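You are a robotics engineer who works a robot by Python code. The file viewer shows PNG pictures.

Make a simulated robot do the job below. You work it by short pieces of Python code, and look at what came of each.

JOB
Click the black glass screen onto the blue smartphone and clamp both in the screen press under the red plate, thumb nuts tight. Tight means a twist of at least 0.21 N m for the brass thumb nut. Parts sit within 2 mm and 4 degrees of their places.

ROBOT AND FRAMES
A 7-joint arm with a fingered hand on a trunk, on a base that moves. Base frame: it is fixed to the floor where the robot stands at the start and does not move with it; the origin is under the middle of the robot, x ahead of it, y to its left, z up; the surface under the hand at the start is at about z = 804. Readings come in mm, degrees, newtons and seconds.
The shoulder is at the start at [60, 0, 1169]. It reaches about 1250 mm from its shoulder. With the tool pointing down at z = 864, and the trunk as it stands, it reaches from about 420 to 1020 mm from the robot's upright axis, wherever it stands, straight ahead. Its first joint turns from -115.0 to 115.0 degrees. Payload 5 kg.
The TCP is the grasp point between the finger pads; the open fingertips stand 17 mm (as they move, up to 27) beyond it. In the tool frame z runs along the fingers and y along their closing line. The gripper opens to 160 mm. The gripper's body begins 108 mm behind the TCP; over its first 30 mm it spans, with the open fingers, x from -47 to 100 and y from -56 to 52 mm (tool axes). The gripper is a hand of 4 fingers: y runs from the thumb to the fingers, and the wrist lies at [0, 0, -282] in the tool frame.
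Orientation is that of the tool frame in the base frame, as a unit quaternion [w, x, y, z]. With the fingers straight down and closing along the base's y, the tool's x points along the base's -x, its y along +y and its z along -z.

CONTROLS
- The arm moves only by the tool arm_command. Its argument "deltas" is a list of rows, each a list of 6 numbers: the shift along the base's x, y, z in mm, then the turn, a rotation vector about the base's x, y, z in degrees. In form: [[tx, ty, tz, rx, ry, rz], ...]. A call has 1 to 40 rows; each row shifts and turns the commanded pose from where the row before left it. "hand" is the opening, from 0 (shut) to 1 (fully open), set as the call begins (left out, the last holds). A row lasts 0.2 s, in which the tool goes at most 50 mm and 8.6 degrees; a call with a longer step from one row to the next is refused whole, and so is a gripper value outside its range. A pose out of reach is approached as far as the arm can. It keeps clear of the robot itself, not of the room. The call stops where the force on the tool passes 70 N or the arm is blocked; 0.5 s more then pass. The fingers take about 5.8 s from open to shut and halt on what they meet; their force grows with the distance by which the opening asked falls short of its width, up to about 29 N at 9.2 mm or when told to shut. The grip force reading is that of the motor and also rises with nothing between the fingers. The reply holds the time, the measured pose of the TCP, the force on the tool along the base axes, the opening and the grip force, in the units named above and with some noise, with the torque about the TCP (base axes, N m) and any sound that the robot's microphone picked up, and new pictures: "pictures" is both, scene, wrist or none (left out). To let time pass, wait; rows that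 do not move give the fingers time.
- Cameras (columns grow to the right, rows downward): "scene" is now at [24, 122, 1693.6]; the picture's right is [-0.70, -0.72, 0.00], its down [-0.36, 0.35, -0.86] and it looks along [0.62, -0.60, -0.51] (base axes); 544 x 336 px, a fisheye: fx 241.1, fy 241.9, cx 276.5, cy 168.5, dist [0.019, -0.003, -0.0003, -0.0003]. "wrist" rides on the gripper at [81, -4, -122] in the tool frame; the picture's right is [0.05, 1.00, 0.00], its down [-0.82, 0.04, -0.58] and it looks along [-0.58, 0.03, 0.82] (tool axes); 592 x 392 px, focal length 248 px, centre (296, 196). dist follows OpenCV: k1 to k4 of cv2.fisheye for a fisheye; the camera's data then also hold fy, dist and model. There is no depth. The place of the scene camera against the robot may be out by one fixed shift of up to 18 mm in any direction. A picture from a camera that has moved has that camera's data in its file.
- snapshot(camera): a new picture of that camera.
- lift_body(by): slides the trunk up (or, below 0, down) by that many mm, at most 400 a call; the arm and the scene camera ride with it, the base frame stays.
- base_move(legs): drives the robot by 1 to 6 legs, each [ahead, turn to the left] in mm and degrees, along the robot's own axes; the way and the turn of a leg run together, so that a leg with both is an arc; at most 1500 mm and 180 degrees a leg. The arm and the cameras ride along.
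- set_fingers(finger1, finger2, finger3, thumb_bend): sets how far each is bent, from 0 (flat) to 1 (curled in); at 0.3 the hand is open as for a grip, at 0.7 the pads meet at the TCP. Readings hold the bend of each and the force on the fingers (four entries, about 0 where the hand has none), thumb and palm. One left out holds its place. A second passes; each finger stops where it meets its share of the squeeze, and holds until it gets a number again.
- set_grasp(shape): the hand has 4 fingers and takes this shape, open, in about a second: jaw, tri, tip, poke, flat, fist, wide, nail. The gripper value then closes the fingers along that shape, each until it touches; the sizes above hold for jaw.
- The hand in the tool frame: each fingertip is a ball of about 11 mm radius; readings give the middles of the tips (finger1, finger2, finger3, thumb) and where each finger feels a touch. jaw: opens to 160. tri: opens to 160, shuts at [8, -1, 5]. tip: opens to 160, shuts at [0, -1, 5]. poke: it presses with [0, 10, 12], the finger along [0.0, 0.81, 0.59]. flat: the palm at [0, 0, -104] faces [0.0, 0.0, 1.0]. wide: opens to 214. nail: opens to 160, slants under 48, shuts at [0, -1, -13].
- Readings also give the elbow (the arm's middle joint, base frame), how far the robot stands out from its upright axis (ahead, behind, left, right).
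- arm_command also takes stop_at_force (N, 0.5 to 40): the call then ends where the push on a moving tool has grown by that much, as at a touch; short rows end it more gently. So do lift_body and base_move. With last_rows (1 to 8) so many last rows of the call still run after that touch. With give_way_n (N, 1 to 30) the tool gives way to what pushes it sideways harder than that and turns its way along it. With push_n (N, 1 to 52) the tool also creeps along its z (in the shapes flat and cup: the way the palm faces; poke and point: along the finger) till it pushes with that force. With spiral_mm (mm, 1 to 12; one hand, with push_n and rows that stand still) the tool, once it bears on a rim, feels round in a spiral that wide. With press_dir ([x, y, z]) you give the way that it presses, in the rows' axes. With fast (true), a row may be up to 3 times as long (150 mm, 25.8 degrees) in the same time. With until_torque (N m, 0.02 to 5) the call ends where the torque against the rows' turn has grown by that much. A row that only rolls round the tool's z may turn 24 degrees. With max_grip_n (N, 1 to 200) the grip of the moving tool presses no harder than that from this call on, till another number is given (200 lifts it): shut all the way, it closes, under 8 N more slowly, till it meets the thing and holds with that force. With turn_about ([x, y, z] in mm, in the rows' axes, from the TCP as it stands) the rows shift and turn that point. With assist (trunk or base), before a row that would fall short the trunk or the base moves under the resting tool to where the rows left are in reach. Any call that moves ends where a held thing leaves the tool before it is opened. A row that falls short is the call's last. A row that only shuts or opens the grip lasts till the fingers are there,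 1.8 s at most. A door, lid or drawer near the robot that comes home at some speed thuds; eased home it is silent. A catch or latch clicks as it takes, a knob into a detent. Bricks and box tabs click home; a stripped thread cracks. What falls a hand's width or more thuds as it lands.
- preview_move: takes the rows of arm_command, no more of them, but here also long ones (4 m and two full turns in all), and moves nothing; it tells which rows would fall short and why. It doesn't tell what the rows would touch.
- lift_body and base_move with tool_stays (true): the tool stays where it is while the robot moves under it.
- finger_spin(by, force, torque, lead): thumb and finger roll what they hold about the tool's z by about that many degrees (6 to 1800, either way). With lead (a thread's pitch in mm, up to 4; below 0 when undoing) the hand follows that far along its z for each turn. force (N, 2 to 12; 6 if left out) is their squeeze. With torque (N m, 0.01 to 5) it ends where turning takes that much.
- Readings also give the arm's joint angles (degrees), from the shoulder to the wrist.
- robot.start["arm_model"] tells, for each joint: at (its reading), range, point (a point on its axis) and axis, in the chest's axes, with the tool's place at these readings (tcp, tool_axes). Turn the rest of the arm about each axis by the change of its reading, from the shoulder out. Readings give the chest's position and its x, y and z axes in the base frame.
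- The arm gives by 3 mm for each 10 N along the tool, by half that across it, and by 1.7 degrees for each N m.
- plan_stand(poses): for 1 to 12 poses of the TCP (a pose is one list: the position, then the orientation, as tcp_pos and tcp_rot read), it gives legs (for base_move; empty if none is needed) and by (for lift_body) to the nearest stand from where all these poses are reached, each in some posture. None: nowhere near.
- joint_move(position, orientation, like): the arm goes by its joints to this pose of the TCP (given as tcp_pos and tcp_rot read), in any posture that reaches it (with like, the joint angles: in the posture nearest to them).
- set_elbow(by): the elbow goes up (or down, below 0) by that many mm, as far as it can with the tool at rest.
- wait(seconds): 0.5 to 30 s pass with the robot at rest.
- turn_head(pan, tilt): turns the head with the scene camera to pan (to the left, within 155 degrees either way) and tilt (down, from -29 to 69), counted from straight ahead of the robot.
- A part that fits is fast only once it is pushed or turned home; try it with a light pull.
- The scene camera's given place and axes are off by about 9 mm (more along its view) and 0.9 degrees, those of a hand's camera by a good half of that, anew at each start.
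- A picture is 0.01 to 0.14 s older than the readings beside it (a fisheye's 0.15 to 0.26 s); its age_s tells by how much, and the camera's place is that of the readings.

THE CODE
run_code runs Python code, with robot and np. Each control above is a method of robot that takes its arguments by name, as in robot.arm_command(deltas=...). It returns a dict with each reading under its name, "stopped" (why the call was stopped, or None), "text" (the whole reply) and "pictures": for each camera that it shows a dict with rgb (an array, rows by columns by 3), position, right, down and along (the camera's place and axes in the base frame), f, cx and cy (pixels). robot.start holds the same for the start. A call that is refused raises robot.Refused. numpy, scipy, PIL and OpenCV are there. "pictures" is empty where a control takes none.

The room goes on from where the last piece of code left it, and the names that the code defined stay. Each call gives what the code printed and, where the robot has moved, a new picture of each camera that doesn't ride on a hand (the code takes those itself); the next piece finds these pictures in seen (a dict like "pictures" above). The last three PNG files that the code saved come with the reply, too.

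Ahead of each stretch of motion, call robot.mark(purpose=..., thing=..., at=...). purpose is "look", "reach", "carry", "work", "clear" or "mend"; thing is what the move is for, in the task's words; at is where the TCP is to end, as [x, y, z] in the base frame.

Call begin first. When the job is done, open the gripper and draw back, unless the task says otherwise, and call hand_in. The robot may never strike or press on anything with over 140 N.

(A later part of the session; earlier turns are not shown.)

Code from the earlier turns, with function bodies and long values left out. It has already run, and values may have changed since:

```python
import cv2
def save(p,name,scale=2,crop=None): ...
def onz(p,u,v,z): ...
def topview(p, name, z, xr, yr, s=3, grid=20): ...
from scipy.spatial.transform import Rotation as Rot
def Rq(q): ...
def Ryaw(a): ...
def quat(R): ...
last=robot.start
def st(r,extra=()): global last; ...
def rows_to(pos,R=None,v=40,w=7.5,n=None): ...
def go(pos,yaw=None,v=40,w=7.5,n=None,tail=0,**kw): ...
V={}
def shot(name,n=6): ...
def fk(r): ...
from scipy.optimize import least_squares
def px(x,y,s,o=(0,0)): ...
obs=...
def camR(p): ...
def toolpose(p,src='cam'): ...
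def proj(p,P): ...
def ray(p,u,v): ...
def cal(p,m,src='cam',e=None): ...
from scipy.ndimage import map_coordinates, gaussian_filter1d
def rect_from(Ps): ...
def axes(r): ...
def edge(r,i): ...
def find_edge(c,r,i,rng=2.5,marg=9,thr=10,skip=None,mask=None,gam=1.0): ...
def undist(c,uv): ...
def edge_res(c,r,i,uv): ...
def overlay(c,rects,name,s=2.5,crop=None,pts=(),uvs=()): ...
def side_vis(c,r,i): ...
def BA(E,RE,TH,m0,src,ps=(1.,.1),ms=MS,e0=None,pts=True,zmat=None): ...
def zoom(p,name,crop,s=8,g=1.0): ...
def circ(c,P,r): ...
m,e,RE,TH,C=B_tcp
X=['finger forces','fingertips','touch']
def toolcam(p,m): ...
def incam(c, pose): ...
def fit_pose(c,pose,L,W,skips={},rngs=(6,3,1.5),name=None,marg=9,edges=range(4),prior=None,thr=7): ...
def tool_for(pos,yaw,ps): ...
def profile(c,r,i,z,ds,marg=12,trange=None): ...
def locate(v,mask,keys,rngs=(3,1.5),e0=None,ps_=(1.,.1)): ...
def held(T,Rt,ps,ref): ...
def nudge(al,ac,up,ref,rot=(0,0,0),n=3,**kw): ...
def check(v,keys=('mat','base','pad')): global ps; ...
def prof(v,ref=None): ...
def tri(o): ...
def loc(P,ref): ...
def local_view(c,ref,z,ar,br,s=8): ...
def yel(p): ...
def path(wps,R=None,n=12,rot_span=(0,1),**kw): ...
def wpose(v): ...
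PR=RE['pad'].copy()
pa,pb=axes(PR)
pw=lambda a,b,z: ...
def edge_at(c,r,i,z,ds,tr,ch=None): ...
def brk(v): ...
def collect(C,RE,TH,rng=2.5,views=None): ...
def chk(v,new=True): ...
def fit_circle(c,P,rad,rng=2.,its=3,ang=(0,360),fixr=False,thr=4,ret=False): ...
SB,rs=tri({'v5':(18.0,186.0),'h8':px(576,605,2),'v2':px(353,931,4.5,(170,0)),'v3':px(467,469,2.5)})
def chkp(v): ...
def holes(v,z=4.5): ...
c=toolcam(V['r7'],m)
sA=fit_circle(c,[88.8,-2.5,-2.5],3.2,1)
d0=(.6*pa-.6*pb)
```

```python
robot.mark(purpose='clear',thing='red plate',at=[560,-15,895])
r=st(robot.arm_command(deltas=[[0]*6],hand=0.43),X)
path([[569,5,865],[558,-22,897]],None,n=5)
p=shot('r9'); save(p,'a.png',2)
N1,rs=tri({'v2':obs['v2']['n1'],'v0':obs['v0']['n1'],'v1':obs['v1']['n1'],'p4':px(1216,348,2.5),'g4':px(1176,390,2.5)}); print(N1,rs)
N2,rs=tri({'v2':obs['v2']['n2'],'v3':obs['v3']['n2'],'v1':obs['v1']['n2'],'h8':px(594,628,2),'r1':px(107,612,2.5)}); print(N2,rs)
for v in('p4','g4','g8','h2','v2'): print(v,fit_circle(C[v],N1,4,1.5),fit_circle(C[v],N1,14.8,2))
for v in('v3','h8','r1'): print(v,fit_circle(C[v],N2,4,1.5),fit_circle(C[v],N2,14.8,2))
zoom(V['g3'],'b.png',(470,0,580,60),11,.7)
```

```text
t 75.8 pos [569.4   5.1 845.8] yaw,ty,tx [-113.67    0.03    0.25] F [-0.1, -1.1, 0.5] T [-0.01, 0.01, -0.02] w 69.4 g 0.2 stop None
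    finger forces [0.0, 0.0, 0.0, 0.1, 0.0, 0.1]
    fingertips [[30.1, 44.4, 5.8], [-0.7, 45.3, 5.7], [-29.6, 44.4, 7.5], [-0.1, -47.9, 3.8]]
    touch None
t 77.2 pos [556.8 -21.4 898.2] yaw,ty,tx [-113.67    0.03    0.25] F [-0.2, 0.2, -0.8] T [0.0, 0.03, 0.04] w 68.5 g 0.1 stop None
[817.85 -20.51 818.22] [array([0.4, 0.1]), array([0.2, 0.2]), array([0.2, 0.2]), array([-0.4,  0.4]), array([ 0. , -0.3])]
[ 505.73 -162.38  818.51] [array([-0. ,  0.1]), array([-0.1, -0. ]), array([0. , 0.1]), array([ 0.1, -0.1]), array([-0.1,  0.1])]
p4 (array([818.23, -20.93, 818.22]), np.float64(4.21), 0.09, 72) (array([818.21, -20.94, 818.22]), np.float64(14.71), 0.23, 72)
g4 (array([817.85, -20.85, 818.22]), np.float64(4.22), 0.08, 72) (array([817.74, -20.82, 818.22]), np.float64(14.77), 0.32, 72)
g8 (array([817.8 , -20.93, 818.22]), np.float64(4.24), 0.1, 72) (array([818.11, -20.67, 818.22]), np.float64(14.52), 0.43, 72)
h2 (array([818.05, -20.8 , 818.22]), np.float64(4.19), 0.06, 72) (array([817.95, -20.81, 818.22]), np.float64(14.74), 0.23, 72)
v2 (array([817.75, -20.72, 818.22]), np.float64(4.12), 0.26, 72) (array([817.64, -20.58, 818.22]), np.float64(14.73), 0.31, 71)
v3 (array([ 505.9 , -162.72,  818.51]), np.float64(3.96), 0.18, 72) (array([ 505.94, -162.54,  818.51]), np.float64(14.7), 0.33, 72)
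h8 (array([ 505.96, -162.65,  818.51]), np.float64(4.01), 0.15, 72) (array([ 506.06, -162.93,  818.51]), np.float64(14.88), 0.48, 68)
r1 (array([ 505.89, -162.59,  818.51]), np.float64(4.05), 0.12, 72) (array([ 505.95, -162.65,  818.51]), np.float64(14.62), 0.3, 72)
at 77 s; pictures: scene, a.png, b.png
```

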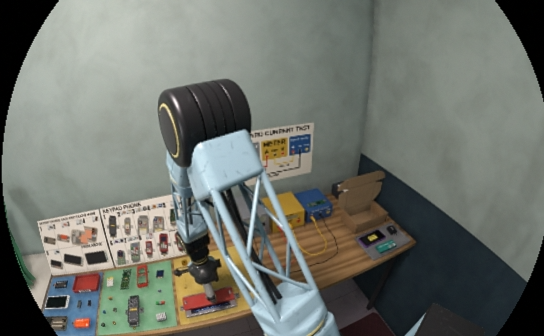

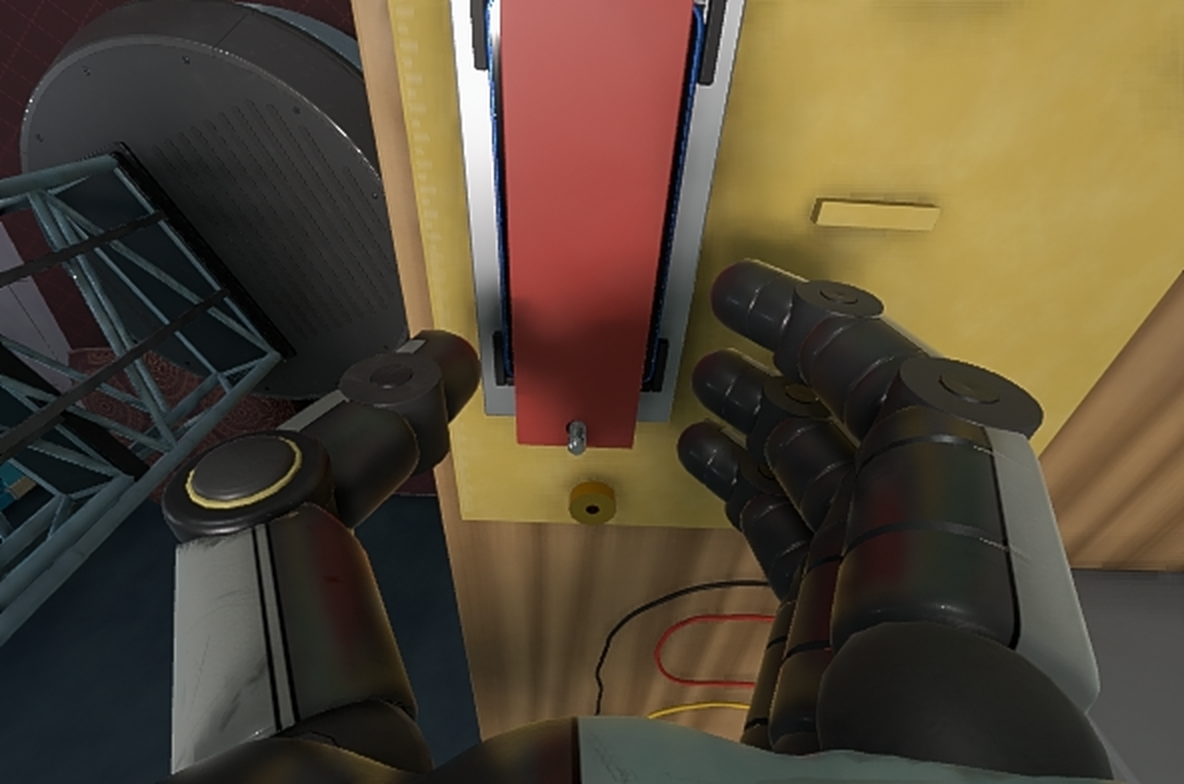

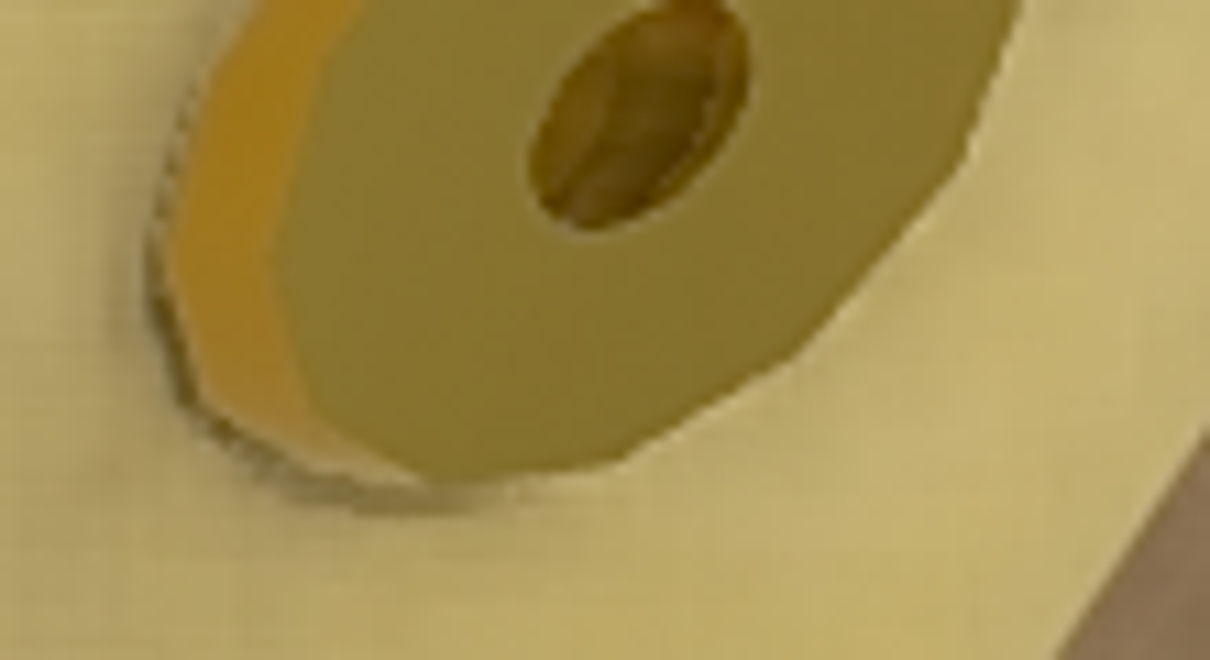

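```python
N1=np.array([817.95,-20.85,818.3]); N2=np.array([505.93,-162.65,818.4])
def phase(c,P,rad=14.7):
    th=np.radians(np.arange(0,360,2.)); D=np.stack([np.cos(th),np.sin(th),0*th],1); rs=np.arange(rad-1.5,rad+1.51,.05)
    uv=proj(c,P+rs[None,:,None]*D[:,None,:]); pr=np.stack([map_coordinates(c['rgbf'][...,k],[uv[...,1],uv[...,0]],order=3,mode='nearest') for k in range(3)],-1)
    g=np.linalg.norm(gaussian_filter1d(pr,4,axis=1,order=1),axis=2); r=rs[g.argmax(1)]; r=r-gaussian_filter1d(r,10,mode='wrap'); z=np.mean(np.clip(r,-.5,.5)*np.exp(12j*th))
    return round(np.degrees(np.angle(z))/12%30,1),round(2*abs(z),2)
print([phase(C[v],N1) for v in('p4','g4','h2')],[phase(C[v],N2) for v in('v3','r1','v1')])
robot.mark(purpose='reach',thing='brass thumb nut',at=[506,-163,823])
r=st(robot.set_grasp(shape='tip'),X)
r=path([[525,-120,895],[506.5,-162,858]],None,n=16,hand=0.28); print(r['fingertips'])
p=shot('n1'); c=cal(p,m,'tcp'); T,Rt=toolpose(p,'tcp')
overlay(c,[RE['base'],RE['mat']],'a.png',2.5,pts=[N2,SB],uvs=[circ(c,T+Rt.apply(t),rr) for t,rr in zip(p['tips'],(11,11,11,13))])
```

```text
[(np.float64(5.6), np.float64(0.15)), (np.float64(6.6), np.float64(0.21)), (np.float64(5.5), np.float64(0.16))] [(np.float64(5.8), np.float64(0.13)), (np.float64(7.1), np.float64(0.19)), (np.float64(8.2), np.float64(0.16))]
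t 78.1 pos [557.1 -21.2 898. ] yaw,ty,tx [-113.67    0.03    0.25] F [0.7, 0.1, 0.1] T [0.0, -0.01, 0.01] w 159.6 g 0.0 stop None
    finger forces [0.0, 0.0, 0.1, 0.1, 0.0, 0.0]
    fingertips [[29.5, 117.1, -8.0], [0.5, 89.6, 7.1], [-29.1, 117.1, -8.6], [0.2, -90.1, 5.2]]
    touch None
t 81.8 pos [ 504.1 -163.3  856.4] yaw,ty,tx [-113.67    0.03    0.25] F [-0.1, 0.4, 0.2] T [-0.02, 0.0, 0.01] w 46.3 g 0.1 stop None
[[29.8, 123.9, -14.7], [0.0, 32.7, 5.6], [-30.0, 123.6, -14.9], [0.0, -36.2, 3.5]]
at 82 s; pictures: scene, a.png
```

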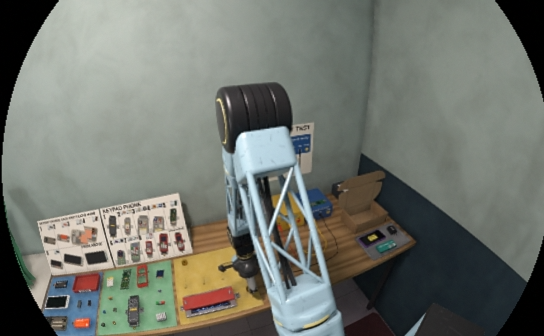

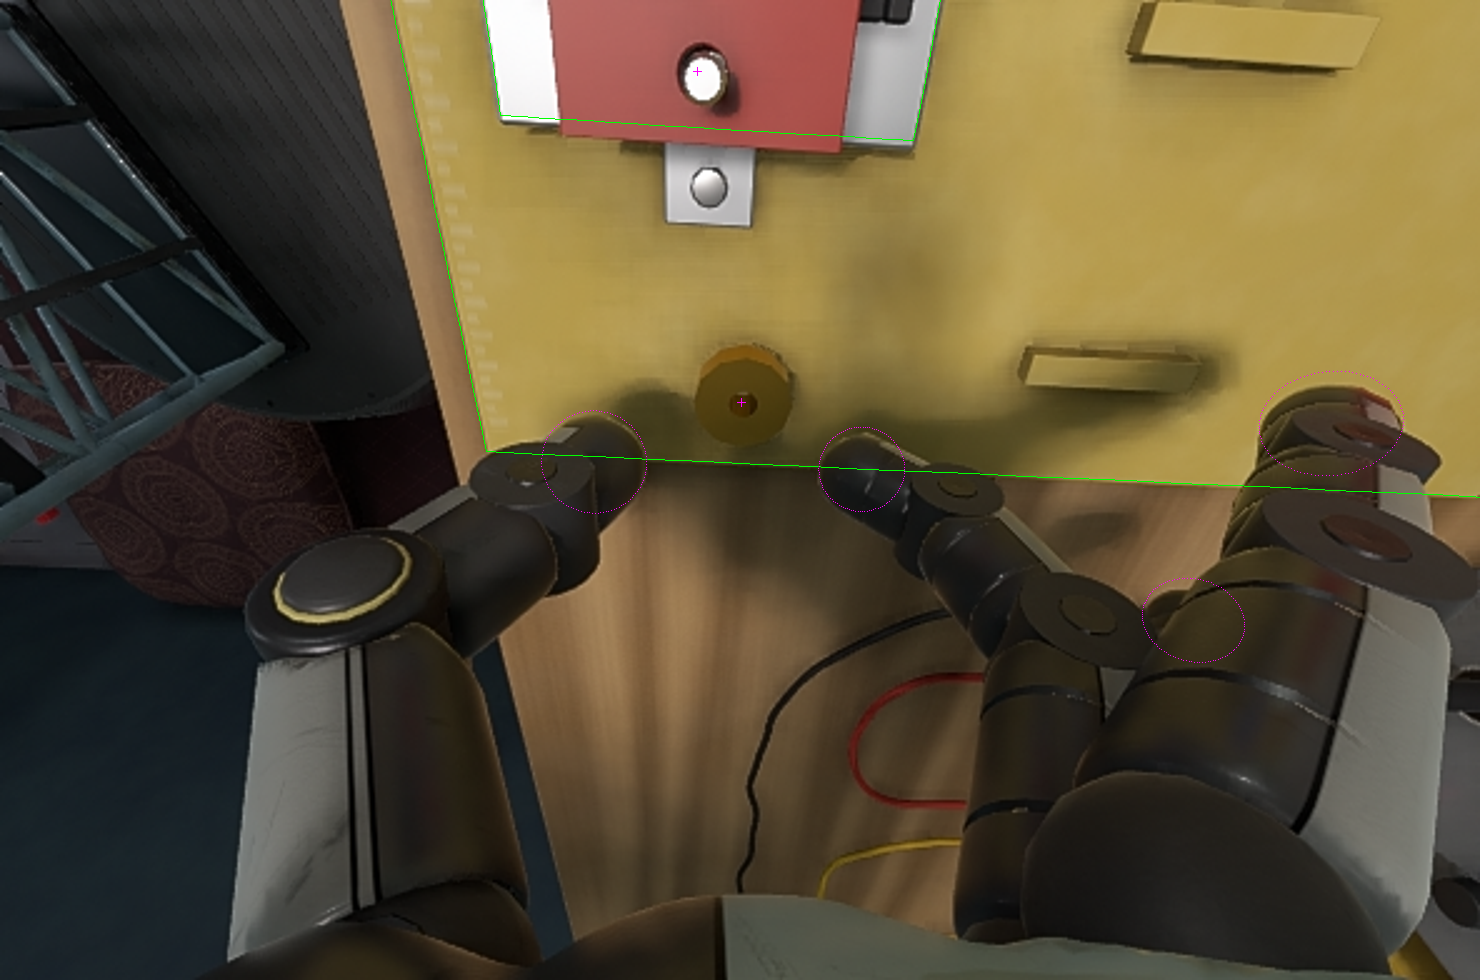

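```python
mk7=np.zeros((392,592),np.uint8)
cv2.fillPoly(mk7,[np.array([(85,392),(92,230),(150,203),(186,178),(235,160),(285,170),(285,205),(245,235),(215,270),(215,392)]),np.array([(375,392),(380,275),(352,225),(305,205),(305,170),(345,165),(405,185),(480,225),(500,155),(545,148),(592,180),(592,392)])],1)
T,Rt=locate('n1',mk7,['mat','base'])
f=fit_circle(C['n1'],np.r_[pw(-92,0,857)],3.1,1.2); print(f,loc(f[0],PR)); SB=f[0]; SA=np.array([602.1,86.95,857.])
f=fit_circle(C['n1'],N2,4.1,1.5); print(f,phase(C['n1'],f[0]))
PIN=np.array([-1.3,-1.,0])
Rn=Ryaw(-98.7); tg=N2-Rn.apply(PIN)-[.5,-.2,0]
go([tg[0],tg[1],833],Rn,n=4,hand=0.26)
p=shot('n2'); c=toolcam(p,m); zt=last['tcp_pos'][2]-818.4; f=fit_circle(c,[-1,-1,zt],4.1,3.5,its=5); print(f); overlay(c,[],'a.png',5,(180,100,420,250),pts=[f[0]])
```

```text
locate n1 [ 0.41  0.98  0.73  0.01  0.06 -0.  ] cost 18.1 [('mat', 1, 123), ('mat', 3, 49), ('base', 0, 43), ('base', 1, 33), ('base', 3, 36)]
(array([528.46, -82.04, 857.  ]), np.float64(3.1), 0.06, 72) [-92.37   0.05 857.  ]
(array([ 506.31, -163.08,  818.4 ]), np.float64(4.21), 0.32, 72) (np.float64(6.9), np.float64(0.13))
t 83.0 pos [ 508.4 -161.   833.7] yaw,ty,tx [-98.44   0.01  -0.16] F [-0.3, 0.8, 0.0] T [-0.01, -0.01, 0.01] w 40.6 g 0.1 stop None
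(array([-2.89, -0.95, 15.3 ]), np.float64(4.25), 0.1, 72)
at 83 s; pictures: scene, a.png
```

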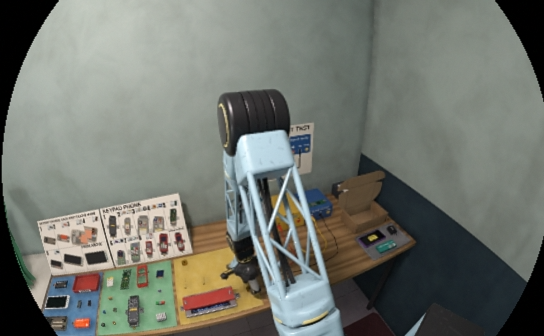

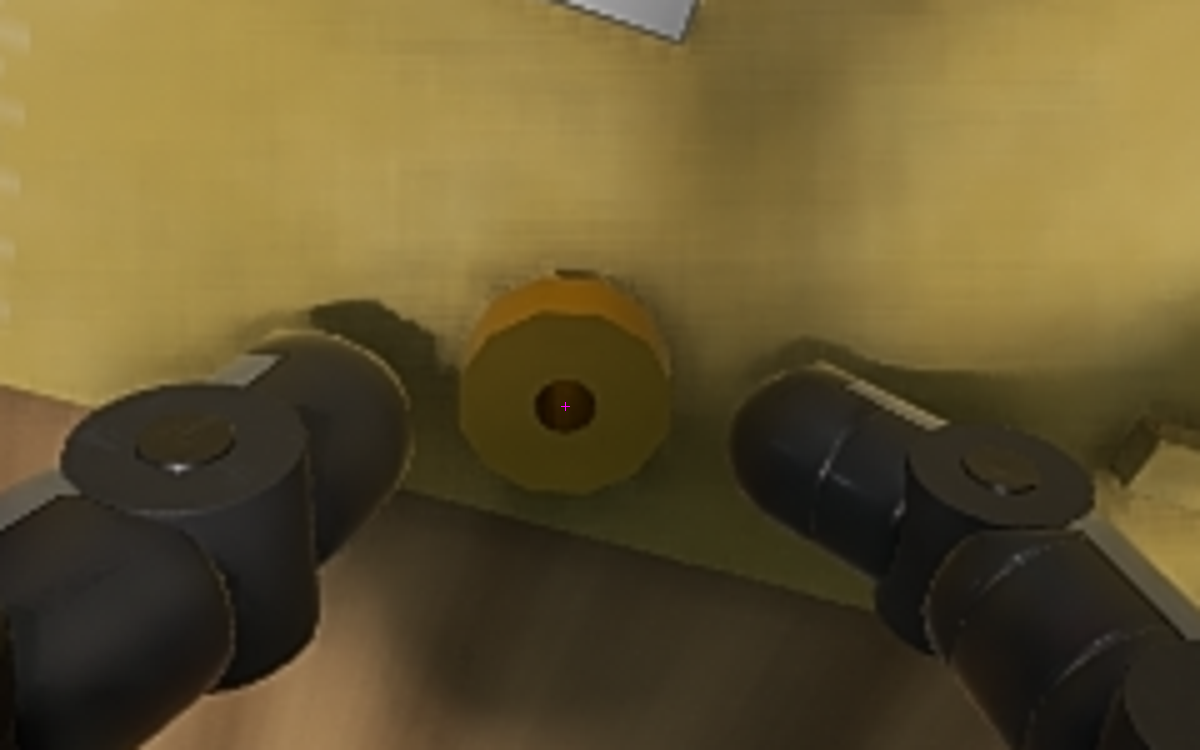

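```python
d0=Rq(last['tcp_rot']).apply([-1.1,-.3,0])/2
r=st(robot.arm_command(deltas=[[d0[0],d0[1],-3,0,0,0]]*2+[[0,0,-1.5,0,0,0]]*8,stop_at_force=3),X)
def nut(v,z,x0=(-1.3,-1),new=True,rng=3):
    p=shot(v) if new else V[v]; c=toolcam(p,m); f=fit_circle(c,[*x0,z],4.2,rng,its=5); g=fit_circle(c,f[0],14.7,1.5); print(v,'hole',f,'rim',g,'phase',phase(c,f[0]))
    overlay(c,[],'a.png',5,(180,100,420,250),pts=[f[0]]); return f[0]
n=nut('n3',4.2)
if abs(n[0]+1.3)<2 and last['tcp_pos'][2]<824.5:
    r=st(robot.arm_command(deltas=[[0]*6]*2,hand=0,max_grip_n=9),X); n=nut('n4',4.2,n[:2])
```

```text
t 85.3 pos [ 507.8 -161.2  823.3] yaw,ty,tx [-98.6   -0.15  -0.17] F [0.2, -0.2, 0.8] T [0.04, 0.0, 0.02] w 40.7 g 0.2 stop stopped in row 9: the force on the tool changed by as much as was asked; the commanded pose now lies on the row's line, as far along as the tool got
    finger forces [0.1, 0.2, 0.0, 0.0, 0.6, 0.1]
    fingertips [[29.8, 123.9, -14.7], [-0.5, 31.7, 6.6], [-29.8, 124.2, -15.0], [0.4, -32.9, 3.8]]
    touch [None, None, None, [1.7, -36.6, 18.6]]
n3 hole (array([-2.38, -0.36,  4.2 ]), np.float64(4.29), 0.09, 72) rim (array([-2.4 , -0.21,  4.2 ]), np.float64(14.76), 0.28, 72) phase (np.float64(14.9), np.float64(0.16))
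t 87.0 pos [ 507.8 -161.1  823. ] yaw,ty,tx [-98.6   -0.15  -0.17] F [-0.1, 0.2, 0.5] T [0.02, 0.02, -0.02] w 26.6 g 9.0 stop None
    finger forces [0.0, 7.1, 0.0, 0.1, 7.1, 0.0]
    fingertips [[30.4, 109.7, -2.9], [-0.4, 22.2, 5.6], [-30.1, 110.4, -4.5], [0.0, -26.3, 3.6]]
    touch [None, [1.3, 14.9, 7.0], None, [-1.4, -16.2, 3.9]]
n4 hole (array([-2.9 , -0.69,  4.2 ]), np.float64(4.28), 0.1, 72) rim (array([-2.89, -0.73,  4.2 ]), np.float64(14.77), 0.42, 72) phase (np.float64(11.1), np.float64(0.12))
at 87 s; pictures: scene, a.png
```

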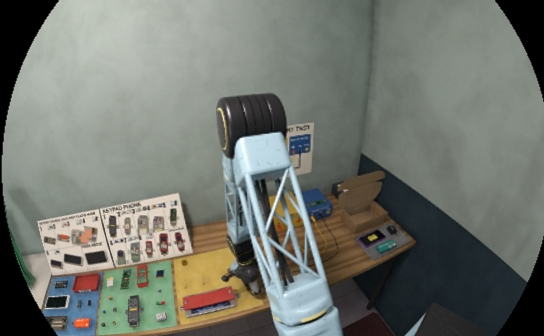

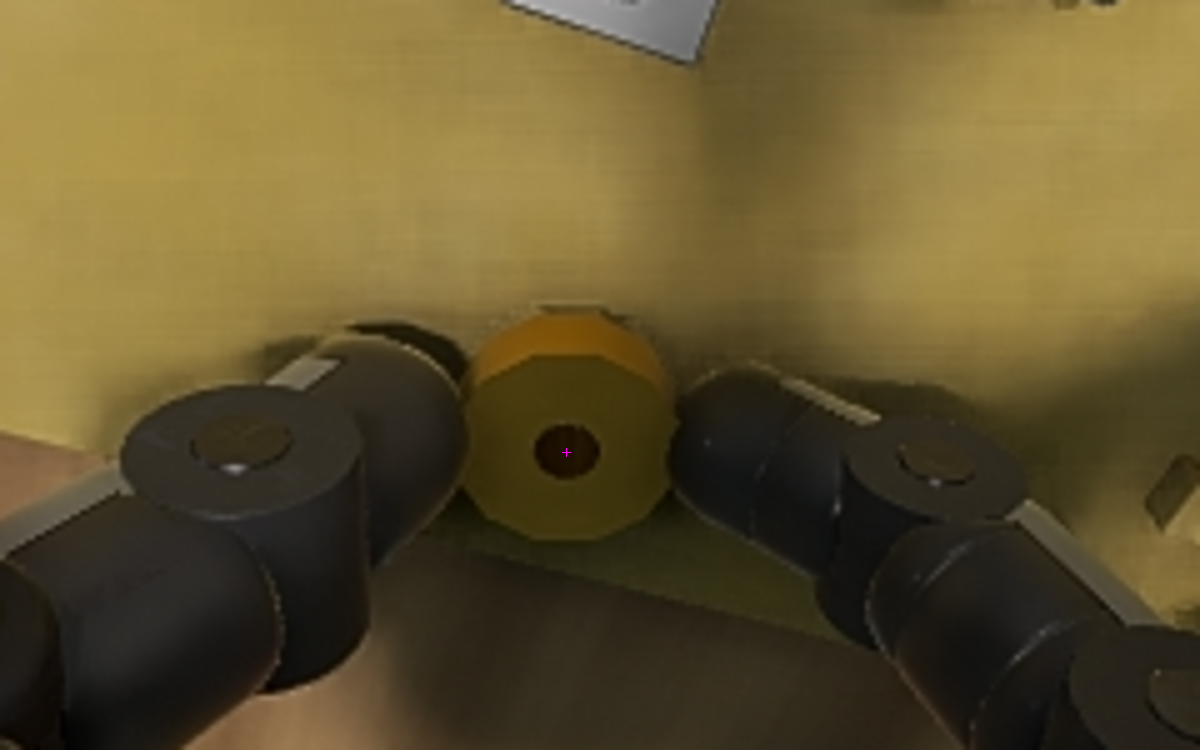

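```python
robot.mark(purpose='carry',thing='brass thumb nut',at=[529,-80,874])
r=st(robot.arm_command(deltas=[[0,0,1.5,0,0,0],[0,0,3,0,0,0],[0,0,4,0,0,0]]),X); n=nut('n5',4.2,n[:2])
if r['stopped'] is None and abs(n[0]+2.9)<1.2:
    Rn=Ryaw(-98.7); tg=SB-Rn.apply([n[0],n[1],0])-[.5,.3,0]
    path([[508,-158,865],[519,-118,889],[tg[0],tg[1],882]],Rn,n=11)
    n=nut('n6',4.2,n[:2]); mk7[165:215,260:330]=1
    T,Rt=locate('n6',mk7,['mat','base','br']); P=T+Rt.apply(n+[0,0,14]); print(P-SB,Rt.inv().apply(SB-P))
    overlay(C['n6'],[RE['base'],RE['mat'],RE['br']],'b.png',2.5,pts=[SB,P])
```

```text
t 88.1 pos [ 508.9 -162.4  831.6] yaw,ty,tx [-98.76  -0.07  -0.09] F [0.2, -0.4, -0.5] T [0.0, 0.02, 0.0] w 26.7 g 9.0 stop None
    finger forces [0.0, 7.1, 0.1, 0.0, 7.0, 0.0]
    fingertips [[30.0, 93.6, 4.3], [-0.4, 22.2, 5.6], [-30.4, 98.2, 3.0], [0.0, -26.3, 3.6]]
    touch [None, [0.2, 14.1, 6.2], None, [-1.4, -16.0, 3.7]]
n5 hole (array([-2.9 , -0.69,  4.2 ]), np.float64(4.29), 0.09, 72) rim (array([-2.94, -0.72,  4.2 ]), np.float64(14.8), 0.45, 72) phase (np.float64(9.9), np.float64(0.09))
t 90.7 pos [528.  -80.  880.1] yaw,ty,tx [-98.76  -0.07  -0.09] F [0.1, 0.3, -0.6] T [0.0, -0.01, -0.02] w 26.7 g 8.9 stop None
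n6 hole (array([-2.91, -0.69,  4.2 ]), np.float64(4.25), 0.1, 72) rim (array([-2.83, -0.71,  4.2 ]), np.float64(14.75), 0.42, 72) phase (np.float64(12.5), np.float64(0.14))
locate n6 [-1.12  0.46 -0.18 -0.12 -0.01  0.01] cost 46.5 [('mat', 1, 121), ('mat', 3, 83), ('base', 0, 132), ('base', 1, 95), ('base', 3, 18), ('br', 0, 23), ('br', 1, 29), ('br', 3, 13)]
[-2.68 -0.34  4.72] [0.76 2.58 4.73]
at 91 s; pictures: scene, a.png, b.png
```

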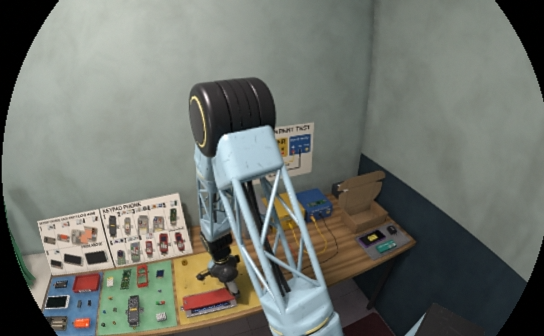

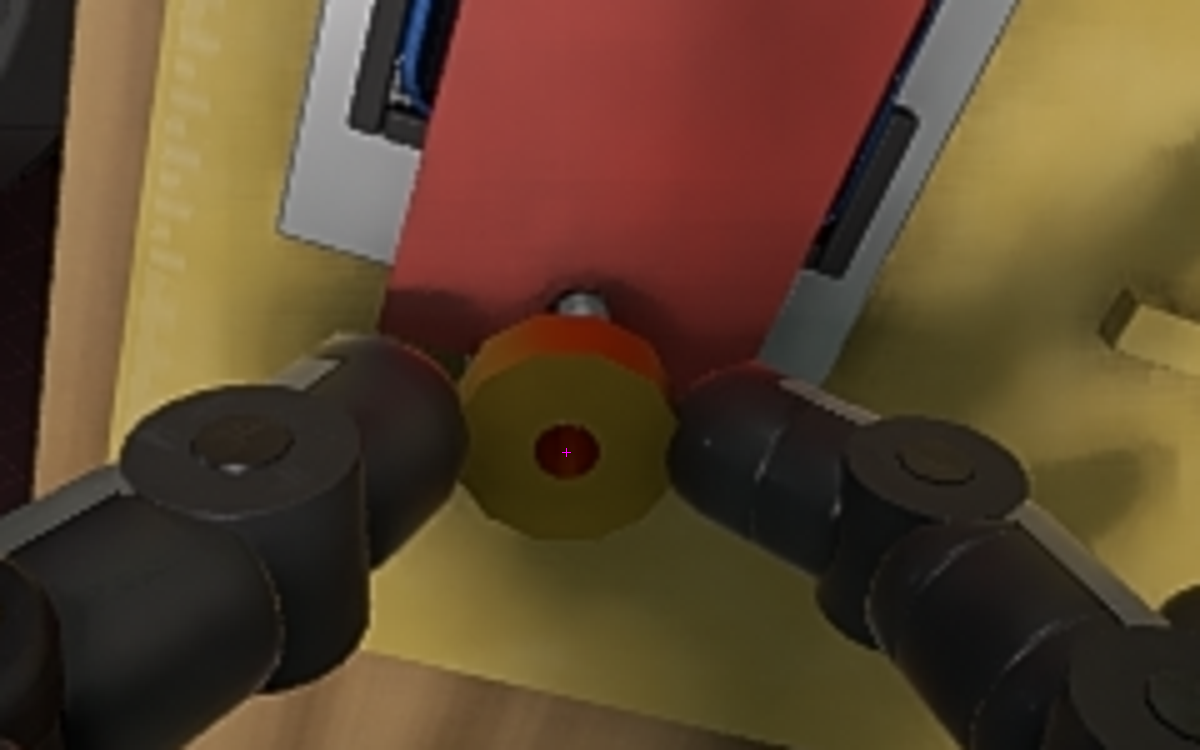

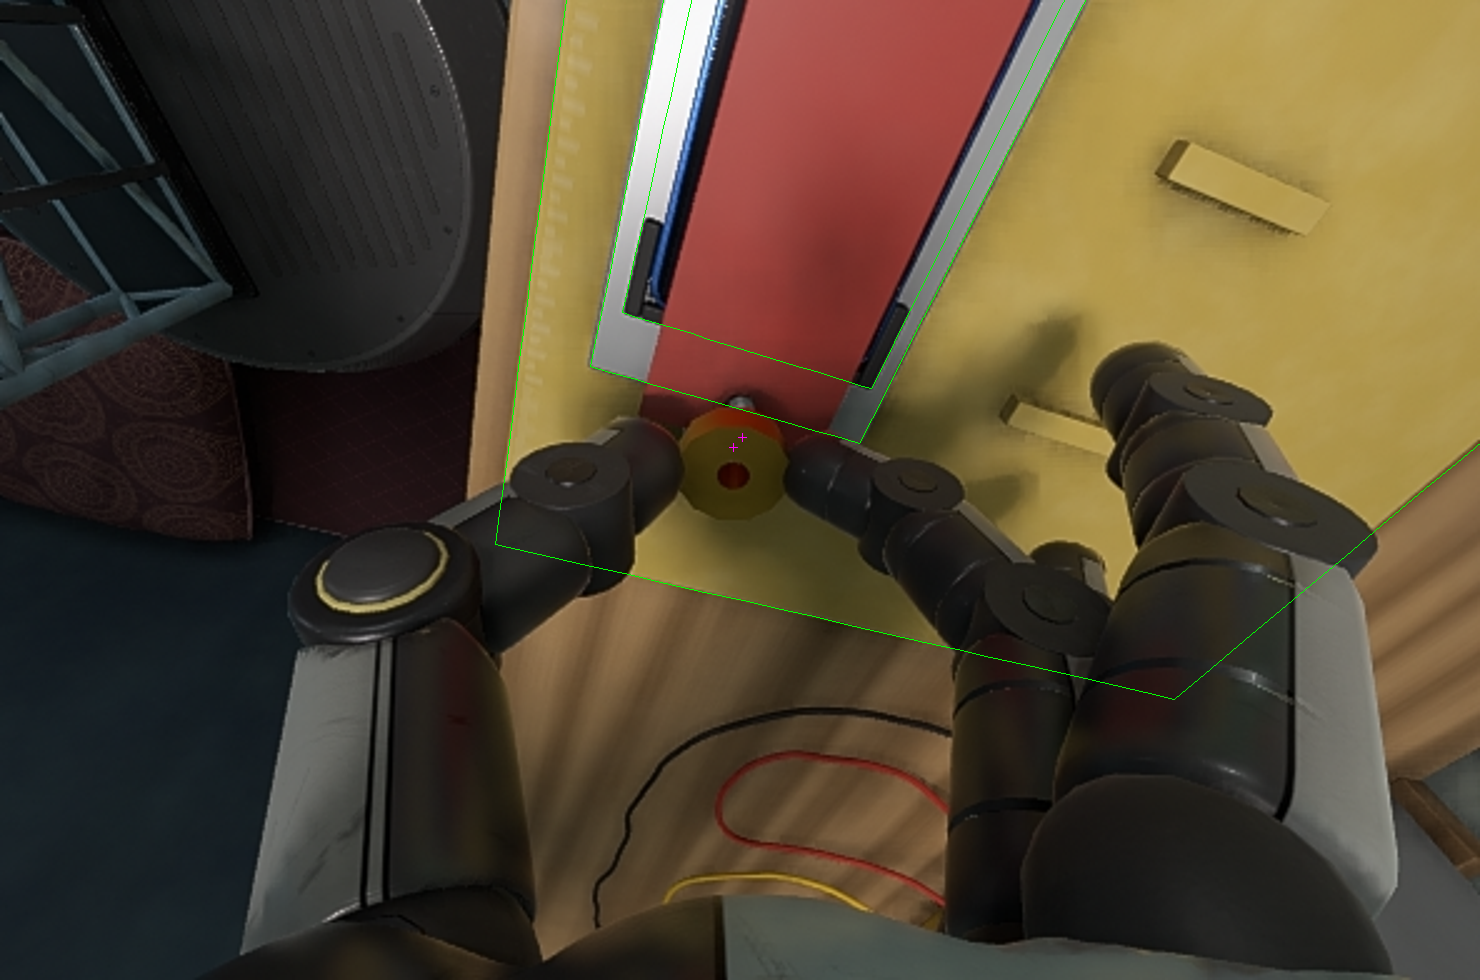

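```python
def chkn(v,S):
    global n
    n=nut(v,4.3,n[:2],rng=2); T,Rt=locate(v,mk7,['mat','base','br']); P=T+Rt.apply(n+[0,0,14.2]); print('nut bottom - stud top',P-S); return P-S
def mv(d,n=2,**kw): return st(robot.arm_command(deltas=[[float(x)/n for x in d]+[0,0,0]]*n,**kw),X)
mk7[130:,432:]=1
r=mv([1.9,.25,-2.5],3,stop_at_force=2); d=chkn('n7',SB)
```

```text
t 91.7 pos [529.6 -79.6 877.8] yaw,ty,tx [-98.76  -0.07  -0.09] F [0.1, -0.5, -1.3] T [-0.02, 0.01, 0.01] w 26.7 g 9.0 stop None
    finger forces [0.0, 7.0, 0.0, 0.0, 7.1, 0.0]
    fingertips [[30.0, 93.6, 4.3], [-0.4, 22.2, 5.6], [-30.4, 98.2, 3.0], [0.0, -26.3, 3.6]]
    touch [None, [2.1, 13.9, 6.1], None, [-2.1, -16.1, 4.4]]
n7 hole (array([-2.97, -0.66,  4.3 ]), np.float64(4.26), 0.11, 72) rim (array([-2.93, -0.68,  4.3 ]), np.float64(14.77), 0.43, 72) phase (np.float64(11.5), np.float64(0.14))
locate n7 [-0.84  1.18 -0.75 -0.1  -0.02  0.03] cost 48.1 [('mat', 1, 122), ('mat', 3, 87), ('base', 0, 132), ('base', 1, 98), ('base', 3, 21), ('br', 0, 23), ('br', 1, 29), ('br', 3, 13)]
nut bottom - stud top [-0.77  0.73  1.56]
at 92 s; pictures: scene, a.png
```

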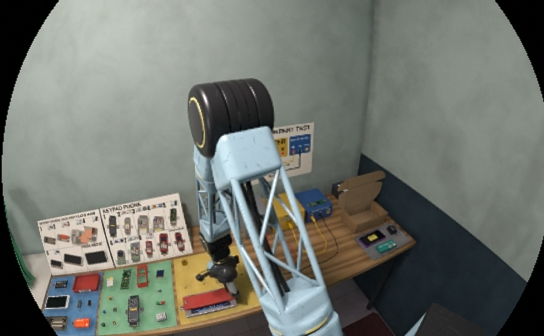

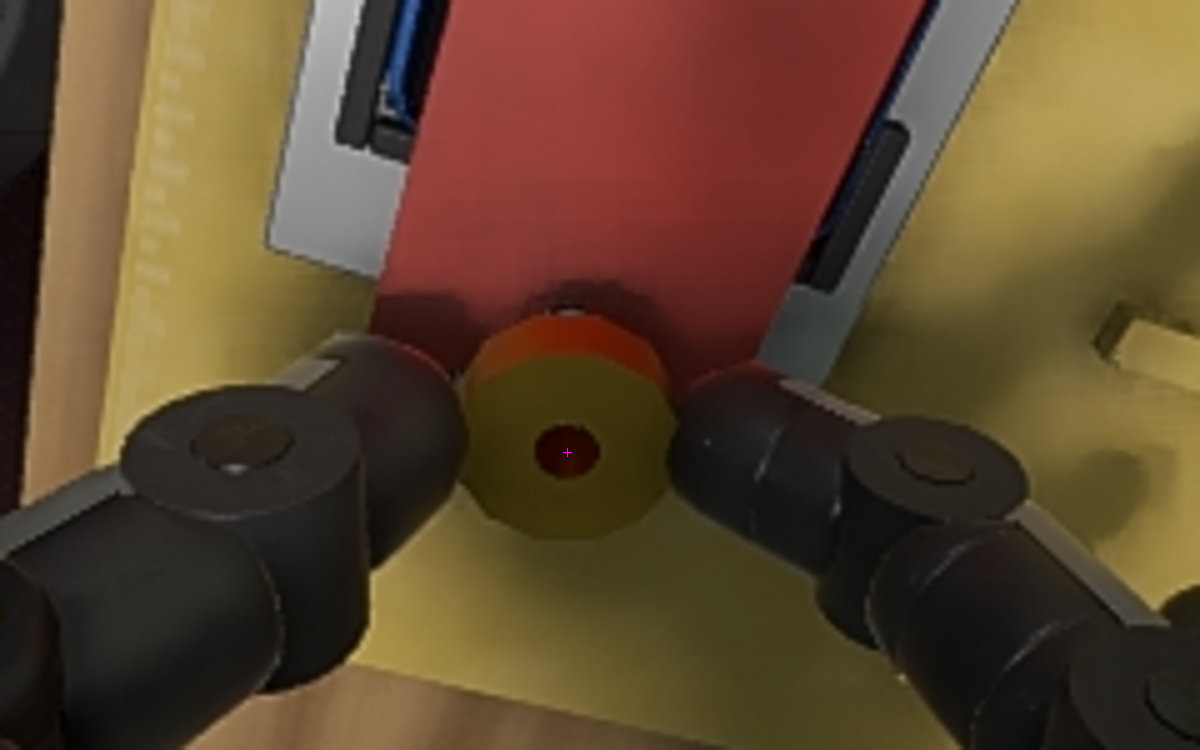

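```python
r=st(robot.arm_command(deltas=[[.7,-.6,-.3,0,0,0]]+[[0,0,-.7,0,0,0]]*12,stop_at_force=2),X); d=chkn('n8',SB)
```

```text
t 94.5 pos [530.7 -80.6 869.5] yaw,ty,tx [-98.76  -0.07  -0.09] F [0.4, -0.2, -1.5] T [0.0, 0.02, 0.0] w 26.7 g 8.9 stop None
    finger forces [0.0, 7.3, 0.0, 0.0, 7.3, 0.0]
    fingertips [[30.0, 93.6, 4.3], [-0.4, 22.2, 5.6], [-30.4, 98.2, 3.0], [0.0, -26.3, 3.6]]
    touch [None, [0.6, 14.0, 5.9], None, [-1.5, -16.3, 3.5]]
n8 hole (array([-3.04, -0.66,  4.3 ]), np.float64(4.3), 0.17, 72) rim (array([-3.01, -0.83,  4.3 ]), np.float64(15.14), 0.42, 72) phase (np.float64(11.2), np.float64(0.14))
locate n8 [-0.84  1.73 -0.56 -0.1  -0.04  0.01] cost 54.5 [('mat', 1, 122), ('mat', 3, 90), ('base', 0, 133), ('base', 1, 103), ('base', 3, 23), ('br', 0, 25), ('br', 1, 30), ('br', 3, 13)]
nut bottom - stud top [ 0.32  0.21 -6.55]
at 95 s; pictures: scene, a.png
```

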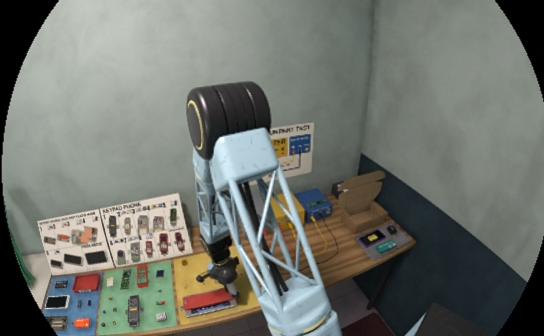

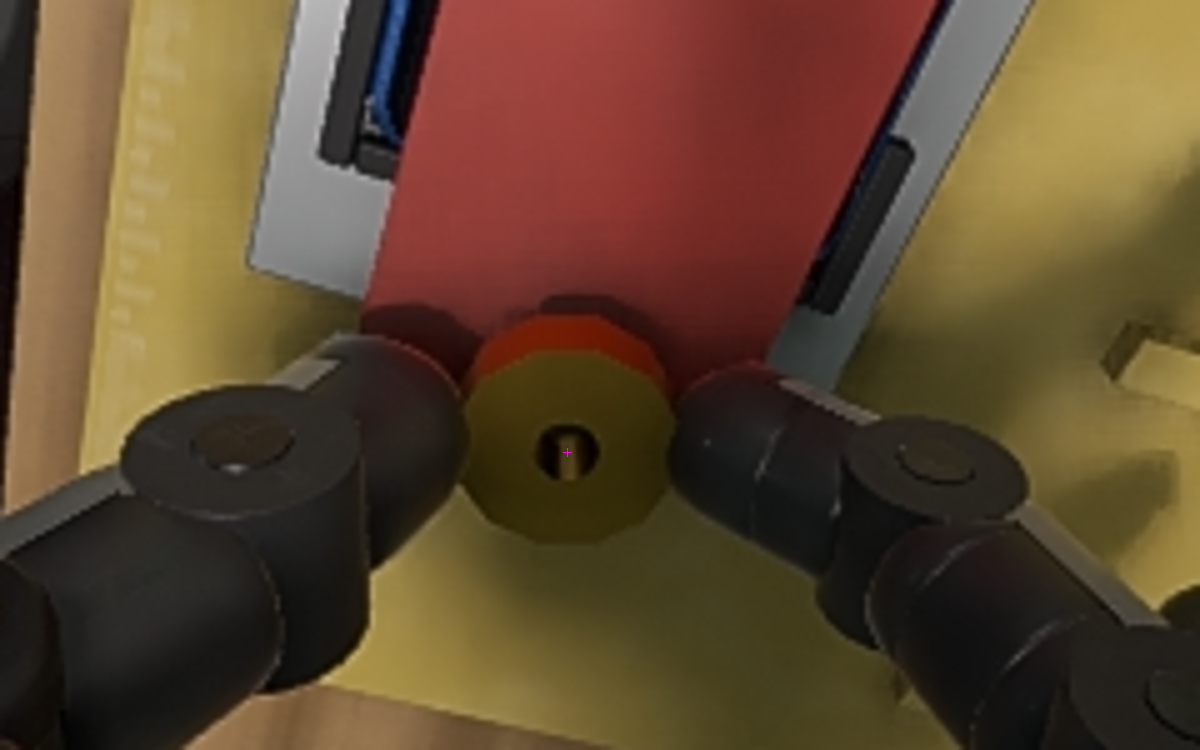

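```python
def nutpose(c,P0,ph,up,rngs=(1.8,1.2,1.0),R=15.0,hide=()):
    # 12-gon top face + bore; returns centre, tilt rotvec (deg), phase
    x=np.r_[P0,0,0,ph]; im=c['rgbf']
    for rng in rngs:
        Rm=Rot.from_rotvec([x[3],x[4],0],degrees=True); O=[]
        for k in range(12):
            t=np.radians(x[5]+15+30*k); nn=np.array([np.cos(t),np.sin(t),0]); tt=np.array([-np.sin(t),np.cos(t),0])
            for s in(-2.5,-1.2,0,1.2,2.5):
                rs=np.arange(-rng,rng+.01,.05); uv=proj(c,x[:3]+Rm.apply((R*np.cos(np.pi/12)+rs[:,None])*nn+s*tt))
                pr=np.stack([map_coordinates(im[...,j],[uv[:,1],uv[:,0]],order=1) for j in range(3)],1); g=np.linalg.norm(gaussian_filter1d(pr,5,axis=0,order=1),axis=1)*20; j=g.argmax()
                if g[j]>4 and 2<j<len(rs)-3: O.append((k,ray(c,*uv[j])))
        K=np.array([o[0] for o in O]); D=np.array([o[1] for o in O])
        def res(y):
            Rm=Rot.from_rotvec([y[3],y[4],0],degrees=True).inv(); o=Rm.apply(c['position']-y[:3]); d=Rm.apply(D); Q=o-d*(o[2]/d[:,2])[:,None]; t=np.radians(y[5]+15+30*K)
            return np.r_[Q[:,0]*np.cos(t)+Q[:,1]*np.sin(t)-R*np.cos(np.pi/12),(y[2]-P0[2])*up]
        f=least_squares(res,x,loss='soft_l1',f_scale=.15); x=f.x
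    return x,round(float(f.fun.std()),2),len(K)
for v in('n3','n4','n7','n8'): print(v,nutpose(toolcam(V[v],m),[-2.9,-.6,4.3],12,.3))
r=st(robot.arm_command(deltas=[[-.2,-.5,-.3,0,0,0]]+[[0,0,-.8,0,0,0]]*12,stop_at_force=2),X); d=chkn('n9',SB); print(nutpose(toolcam(V['n9'],m),n,12,.3))
```

```text
n3 (array([-1.84, -0.29,  3.42,  0.59, -0.03, 15.81]), 0.19, 60)
n4 (array([-3.  , -0.7 ,  4.34,  0.67, -1.13, 10.96]), 0.31, 60)
n7 (array([-3.12, -0.6 ,  4.59,  0.98, -1.21, 12.49]), 0.3, 60)
n8 (array([-3.03, -0.75,  4.55,  0.15, -5.3 ,  9.9 ]), 0.27, 60)
t 96.5 pos [529.2 -80.  865.2] yaw,ty,tx [-98.6    0.09  -0.07] F [-0.8, -0.7, -0.9] T [0.02, -0.02, 0.0] w 26.4 g 9.4 stop stopped in row 7: the force on the tool changed by as much as was asked; the commanded pose now lies on the row's line, as far along as the tool got
    finger forces [0.1, 7.3, 0.0, 0.1, 7.7, 0.0]
    fingertips [[30.0, 93.6, 4.3], [-0.4, 22.2, 5.6], [-30.4, 98.2, 3.0], [0.0, -26.3, 3.6]]
    touch [None, [1.0, 14.2, 5.4], None, [-2.4, -14.7, 4.0]]
n9 hole (array([-3.38, -0.79,  4.3 ]), np.float64(4.23), 0.06, 72) rim (array([-3.36, -0.86,  4.3 ]), np.float64(14.86), 0.4, 72) phase (np.float64(8.2), np.float64(0.13))
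locate n9 [ 0.39  0.5  -1.43 -0.12 -0.11 -0.09] cost 56.2 [('mat', 1, 122), ('mat', 3, 92), ('base', 0, 135), ('base', 1, 105), ('base', 3, 21), ('br', 0, 27), ('br', 1, 30), ('br', 3, 12)]
nut bottom - stud top [ -0.15  -0.74 -11.72]
(array([-3.99, -0.79,  5.27, -0.53, -3.41,  7.88]), 0.28, 60)
at 96 s; pictures: scene, a.png
```

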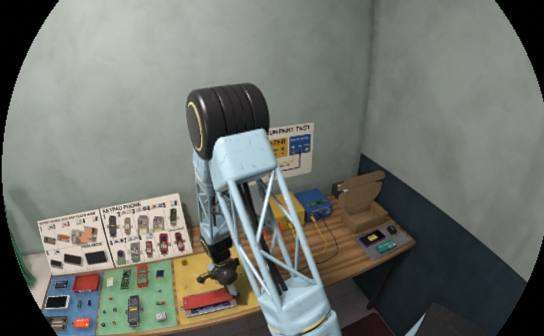

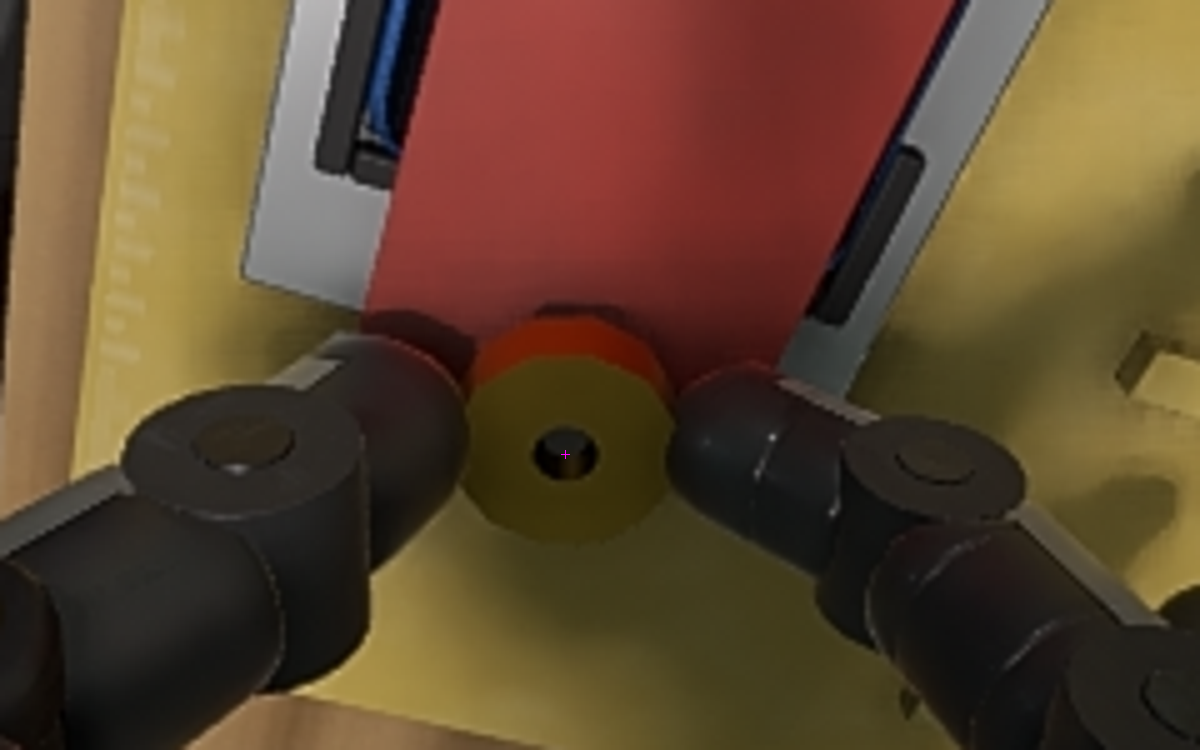

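```python
robot.mark(purpose='work',thing='brass thumb nut',at=[529,-80,861])
r=st(robot.finger_spin(by=360,force=6,torque=0.12,lead=1.25),X); print(r['text'].split('\n')[-3:])
def nutw(v,S,z0):
    p=shot(v); T,Rt=locate(v,mk7,['mat','base','br']); c=C[v]
    f=fit_circle(c,[S[0],S[1],z0],14.7,3.5,its=5); d=f[0]-c['position']; t=((S-c['position'])[:2]@d[:2])/(d[:2]@d[:2]); P=c['position']+t*d
    x=nutpose(c,P,phase(c,P)[0],3); print('nut top',P,P[:2]-S[:2],x,'in tool',Rt.inv().apply(P-T))
    overlay(c,[],'a.png',5,(160,80,440,250),pts=[P]); return P,Rt.inv().apply(P-T)
P,nt=nutw('n10',SB,858.5)
```

```text
t 113.9 pos [530.4 -80.6 863.4] yaw,ty,tx [81.65  0.07  0.09] F [0.4, -0.6, -0.9] T [0.01, 0.0, 0.02] w 36.3 g 0.1 stop None
    finger forces [0.0, 0.0, 0.1, 0.0, 0.0, 0.0]
    fingertips [[29.2, 121.6, -10.5], [-0.3, 28.6, 7.1], [-30.3, 123.3, -14.0], [-0.8, -30.9, 3.3]]
    touch None
['head pan, tilt: [-44.1, 30.4]', 'fingers rolled: 360.0', 'strokes: 3']
locate n10 [-1.34 -0.21 -0.97 -0.08 -0.13 -0.06] cost 83.7 [('mat', 1, 203), ('mat', 2, 68), ('base', 0, 31), ('base', 1, 86), ('base', 2, 10), ('br', 1, 12), ('br', 2, 7), ('br', 3, 14)]
nut top [528.51 -82.05 862.91] [ 0.05 -0.  ] (array([528.48, -81.93, 862.86,  -2.43,   0.14,  20.64]), 0.19, 60) in tool [ 1.3   0.37 -0.48]
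at 114 s; pictures: scene, a.png
```

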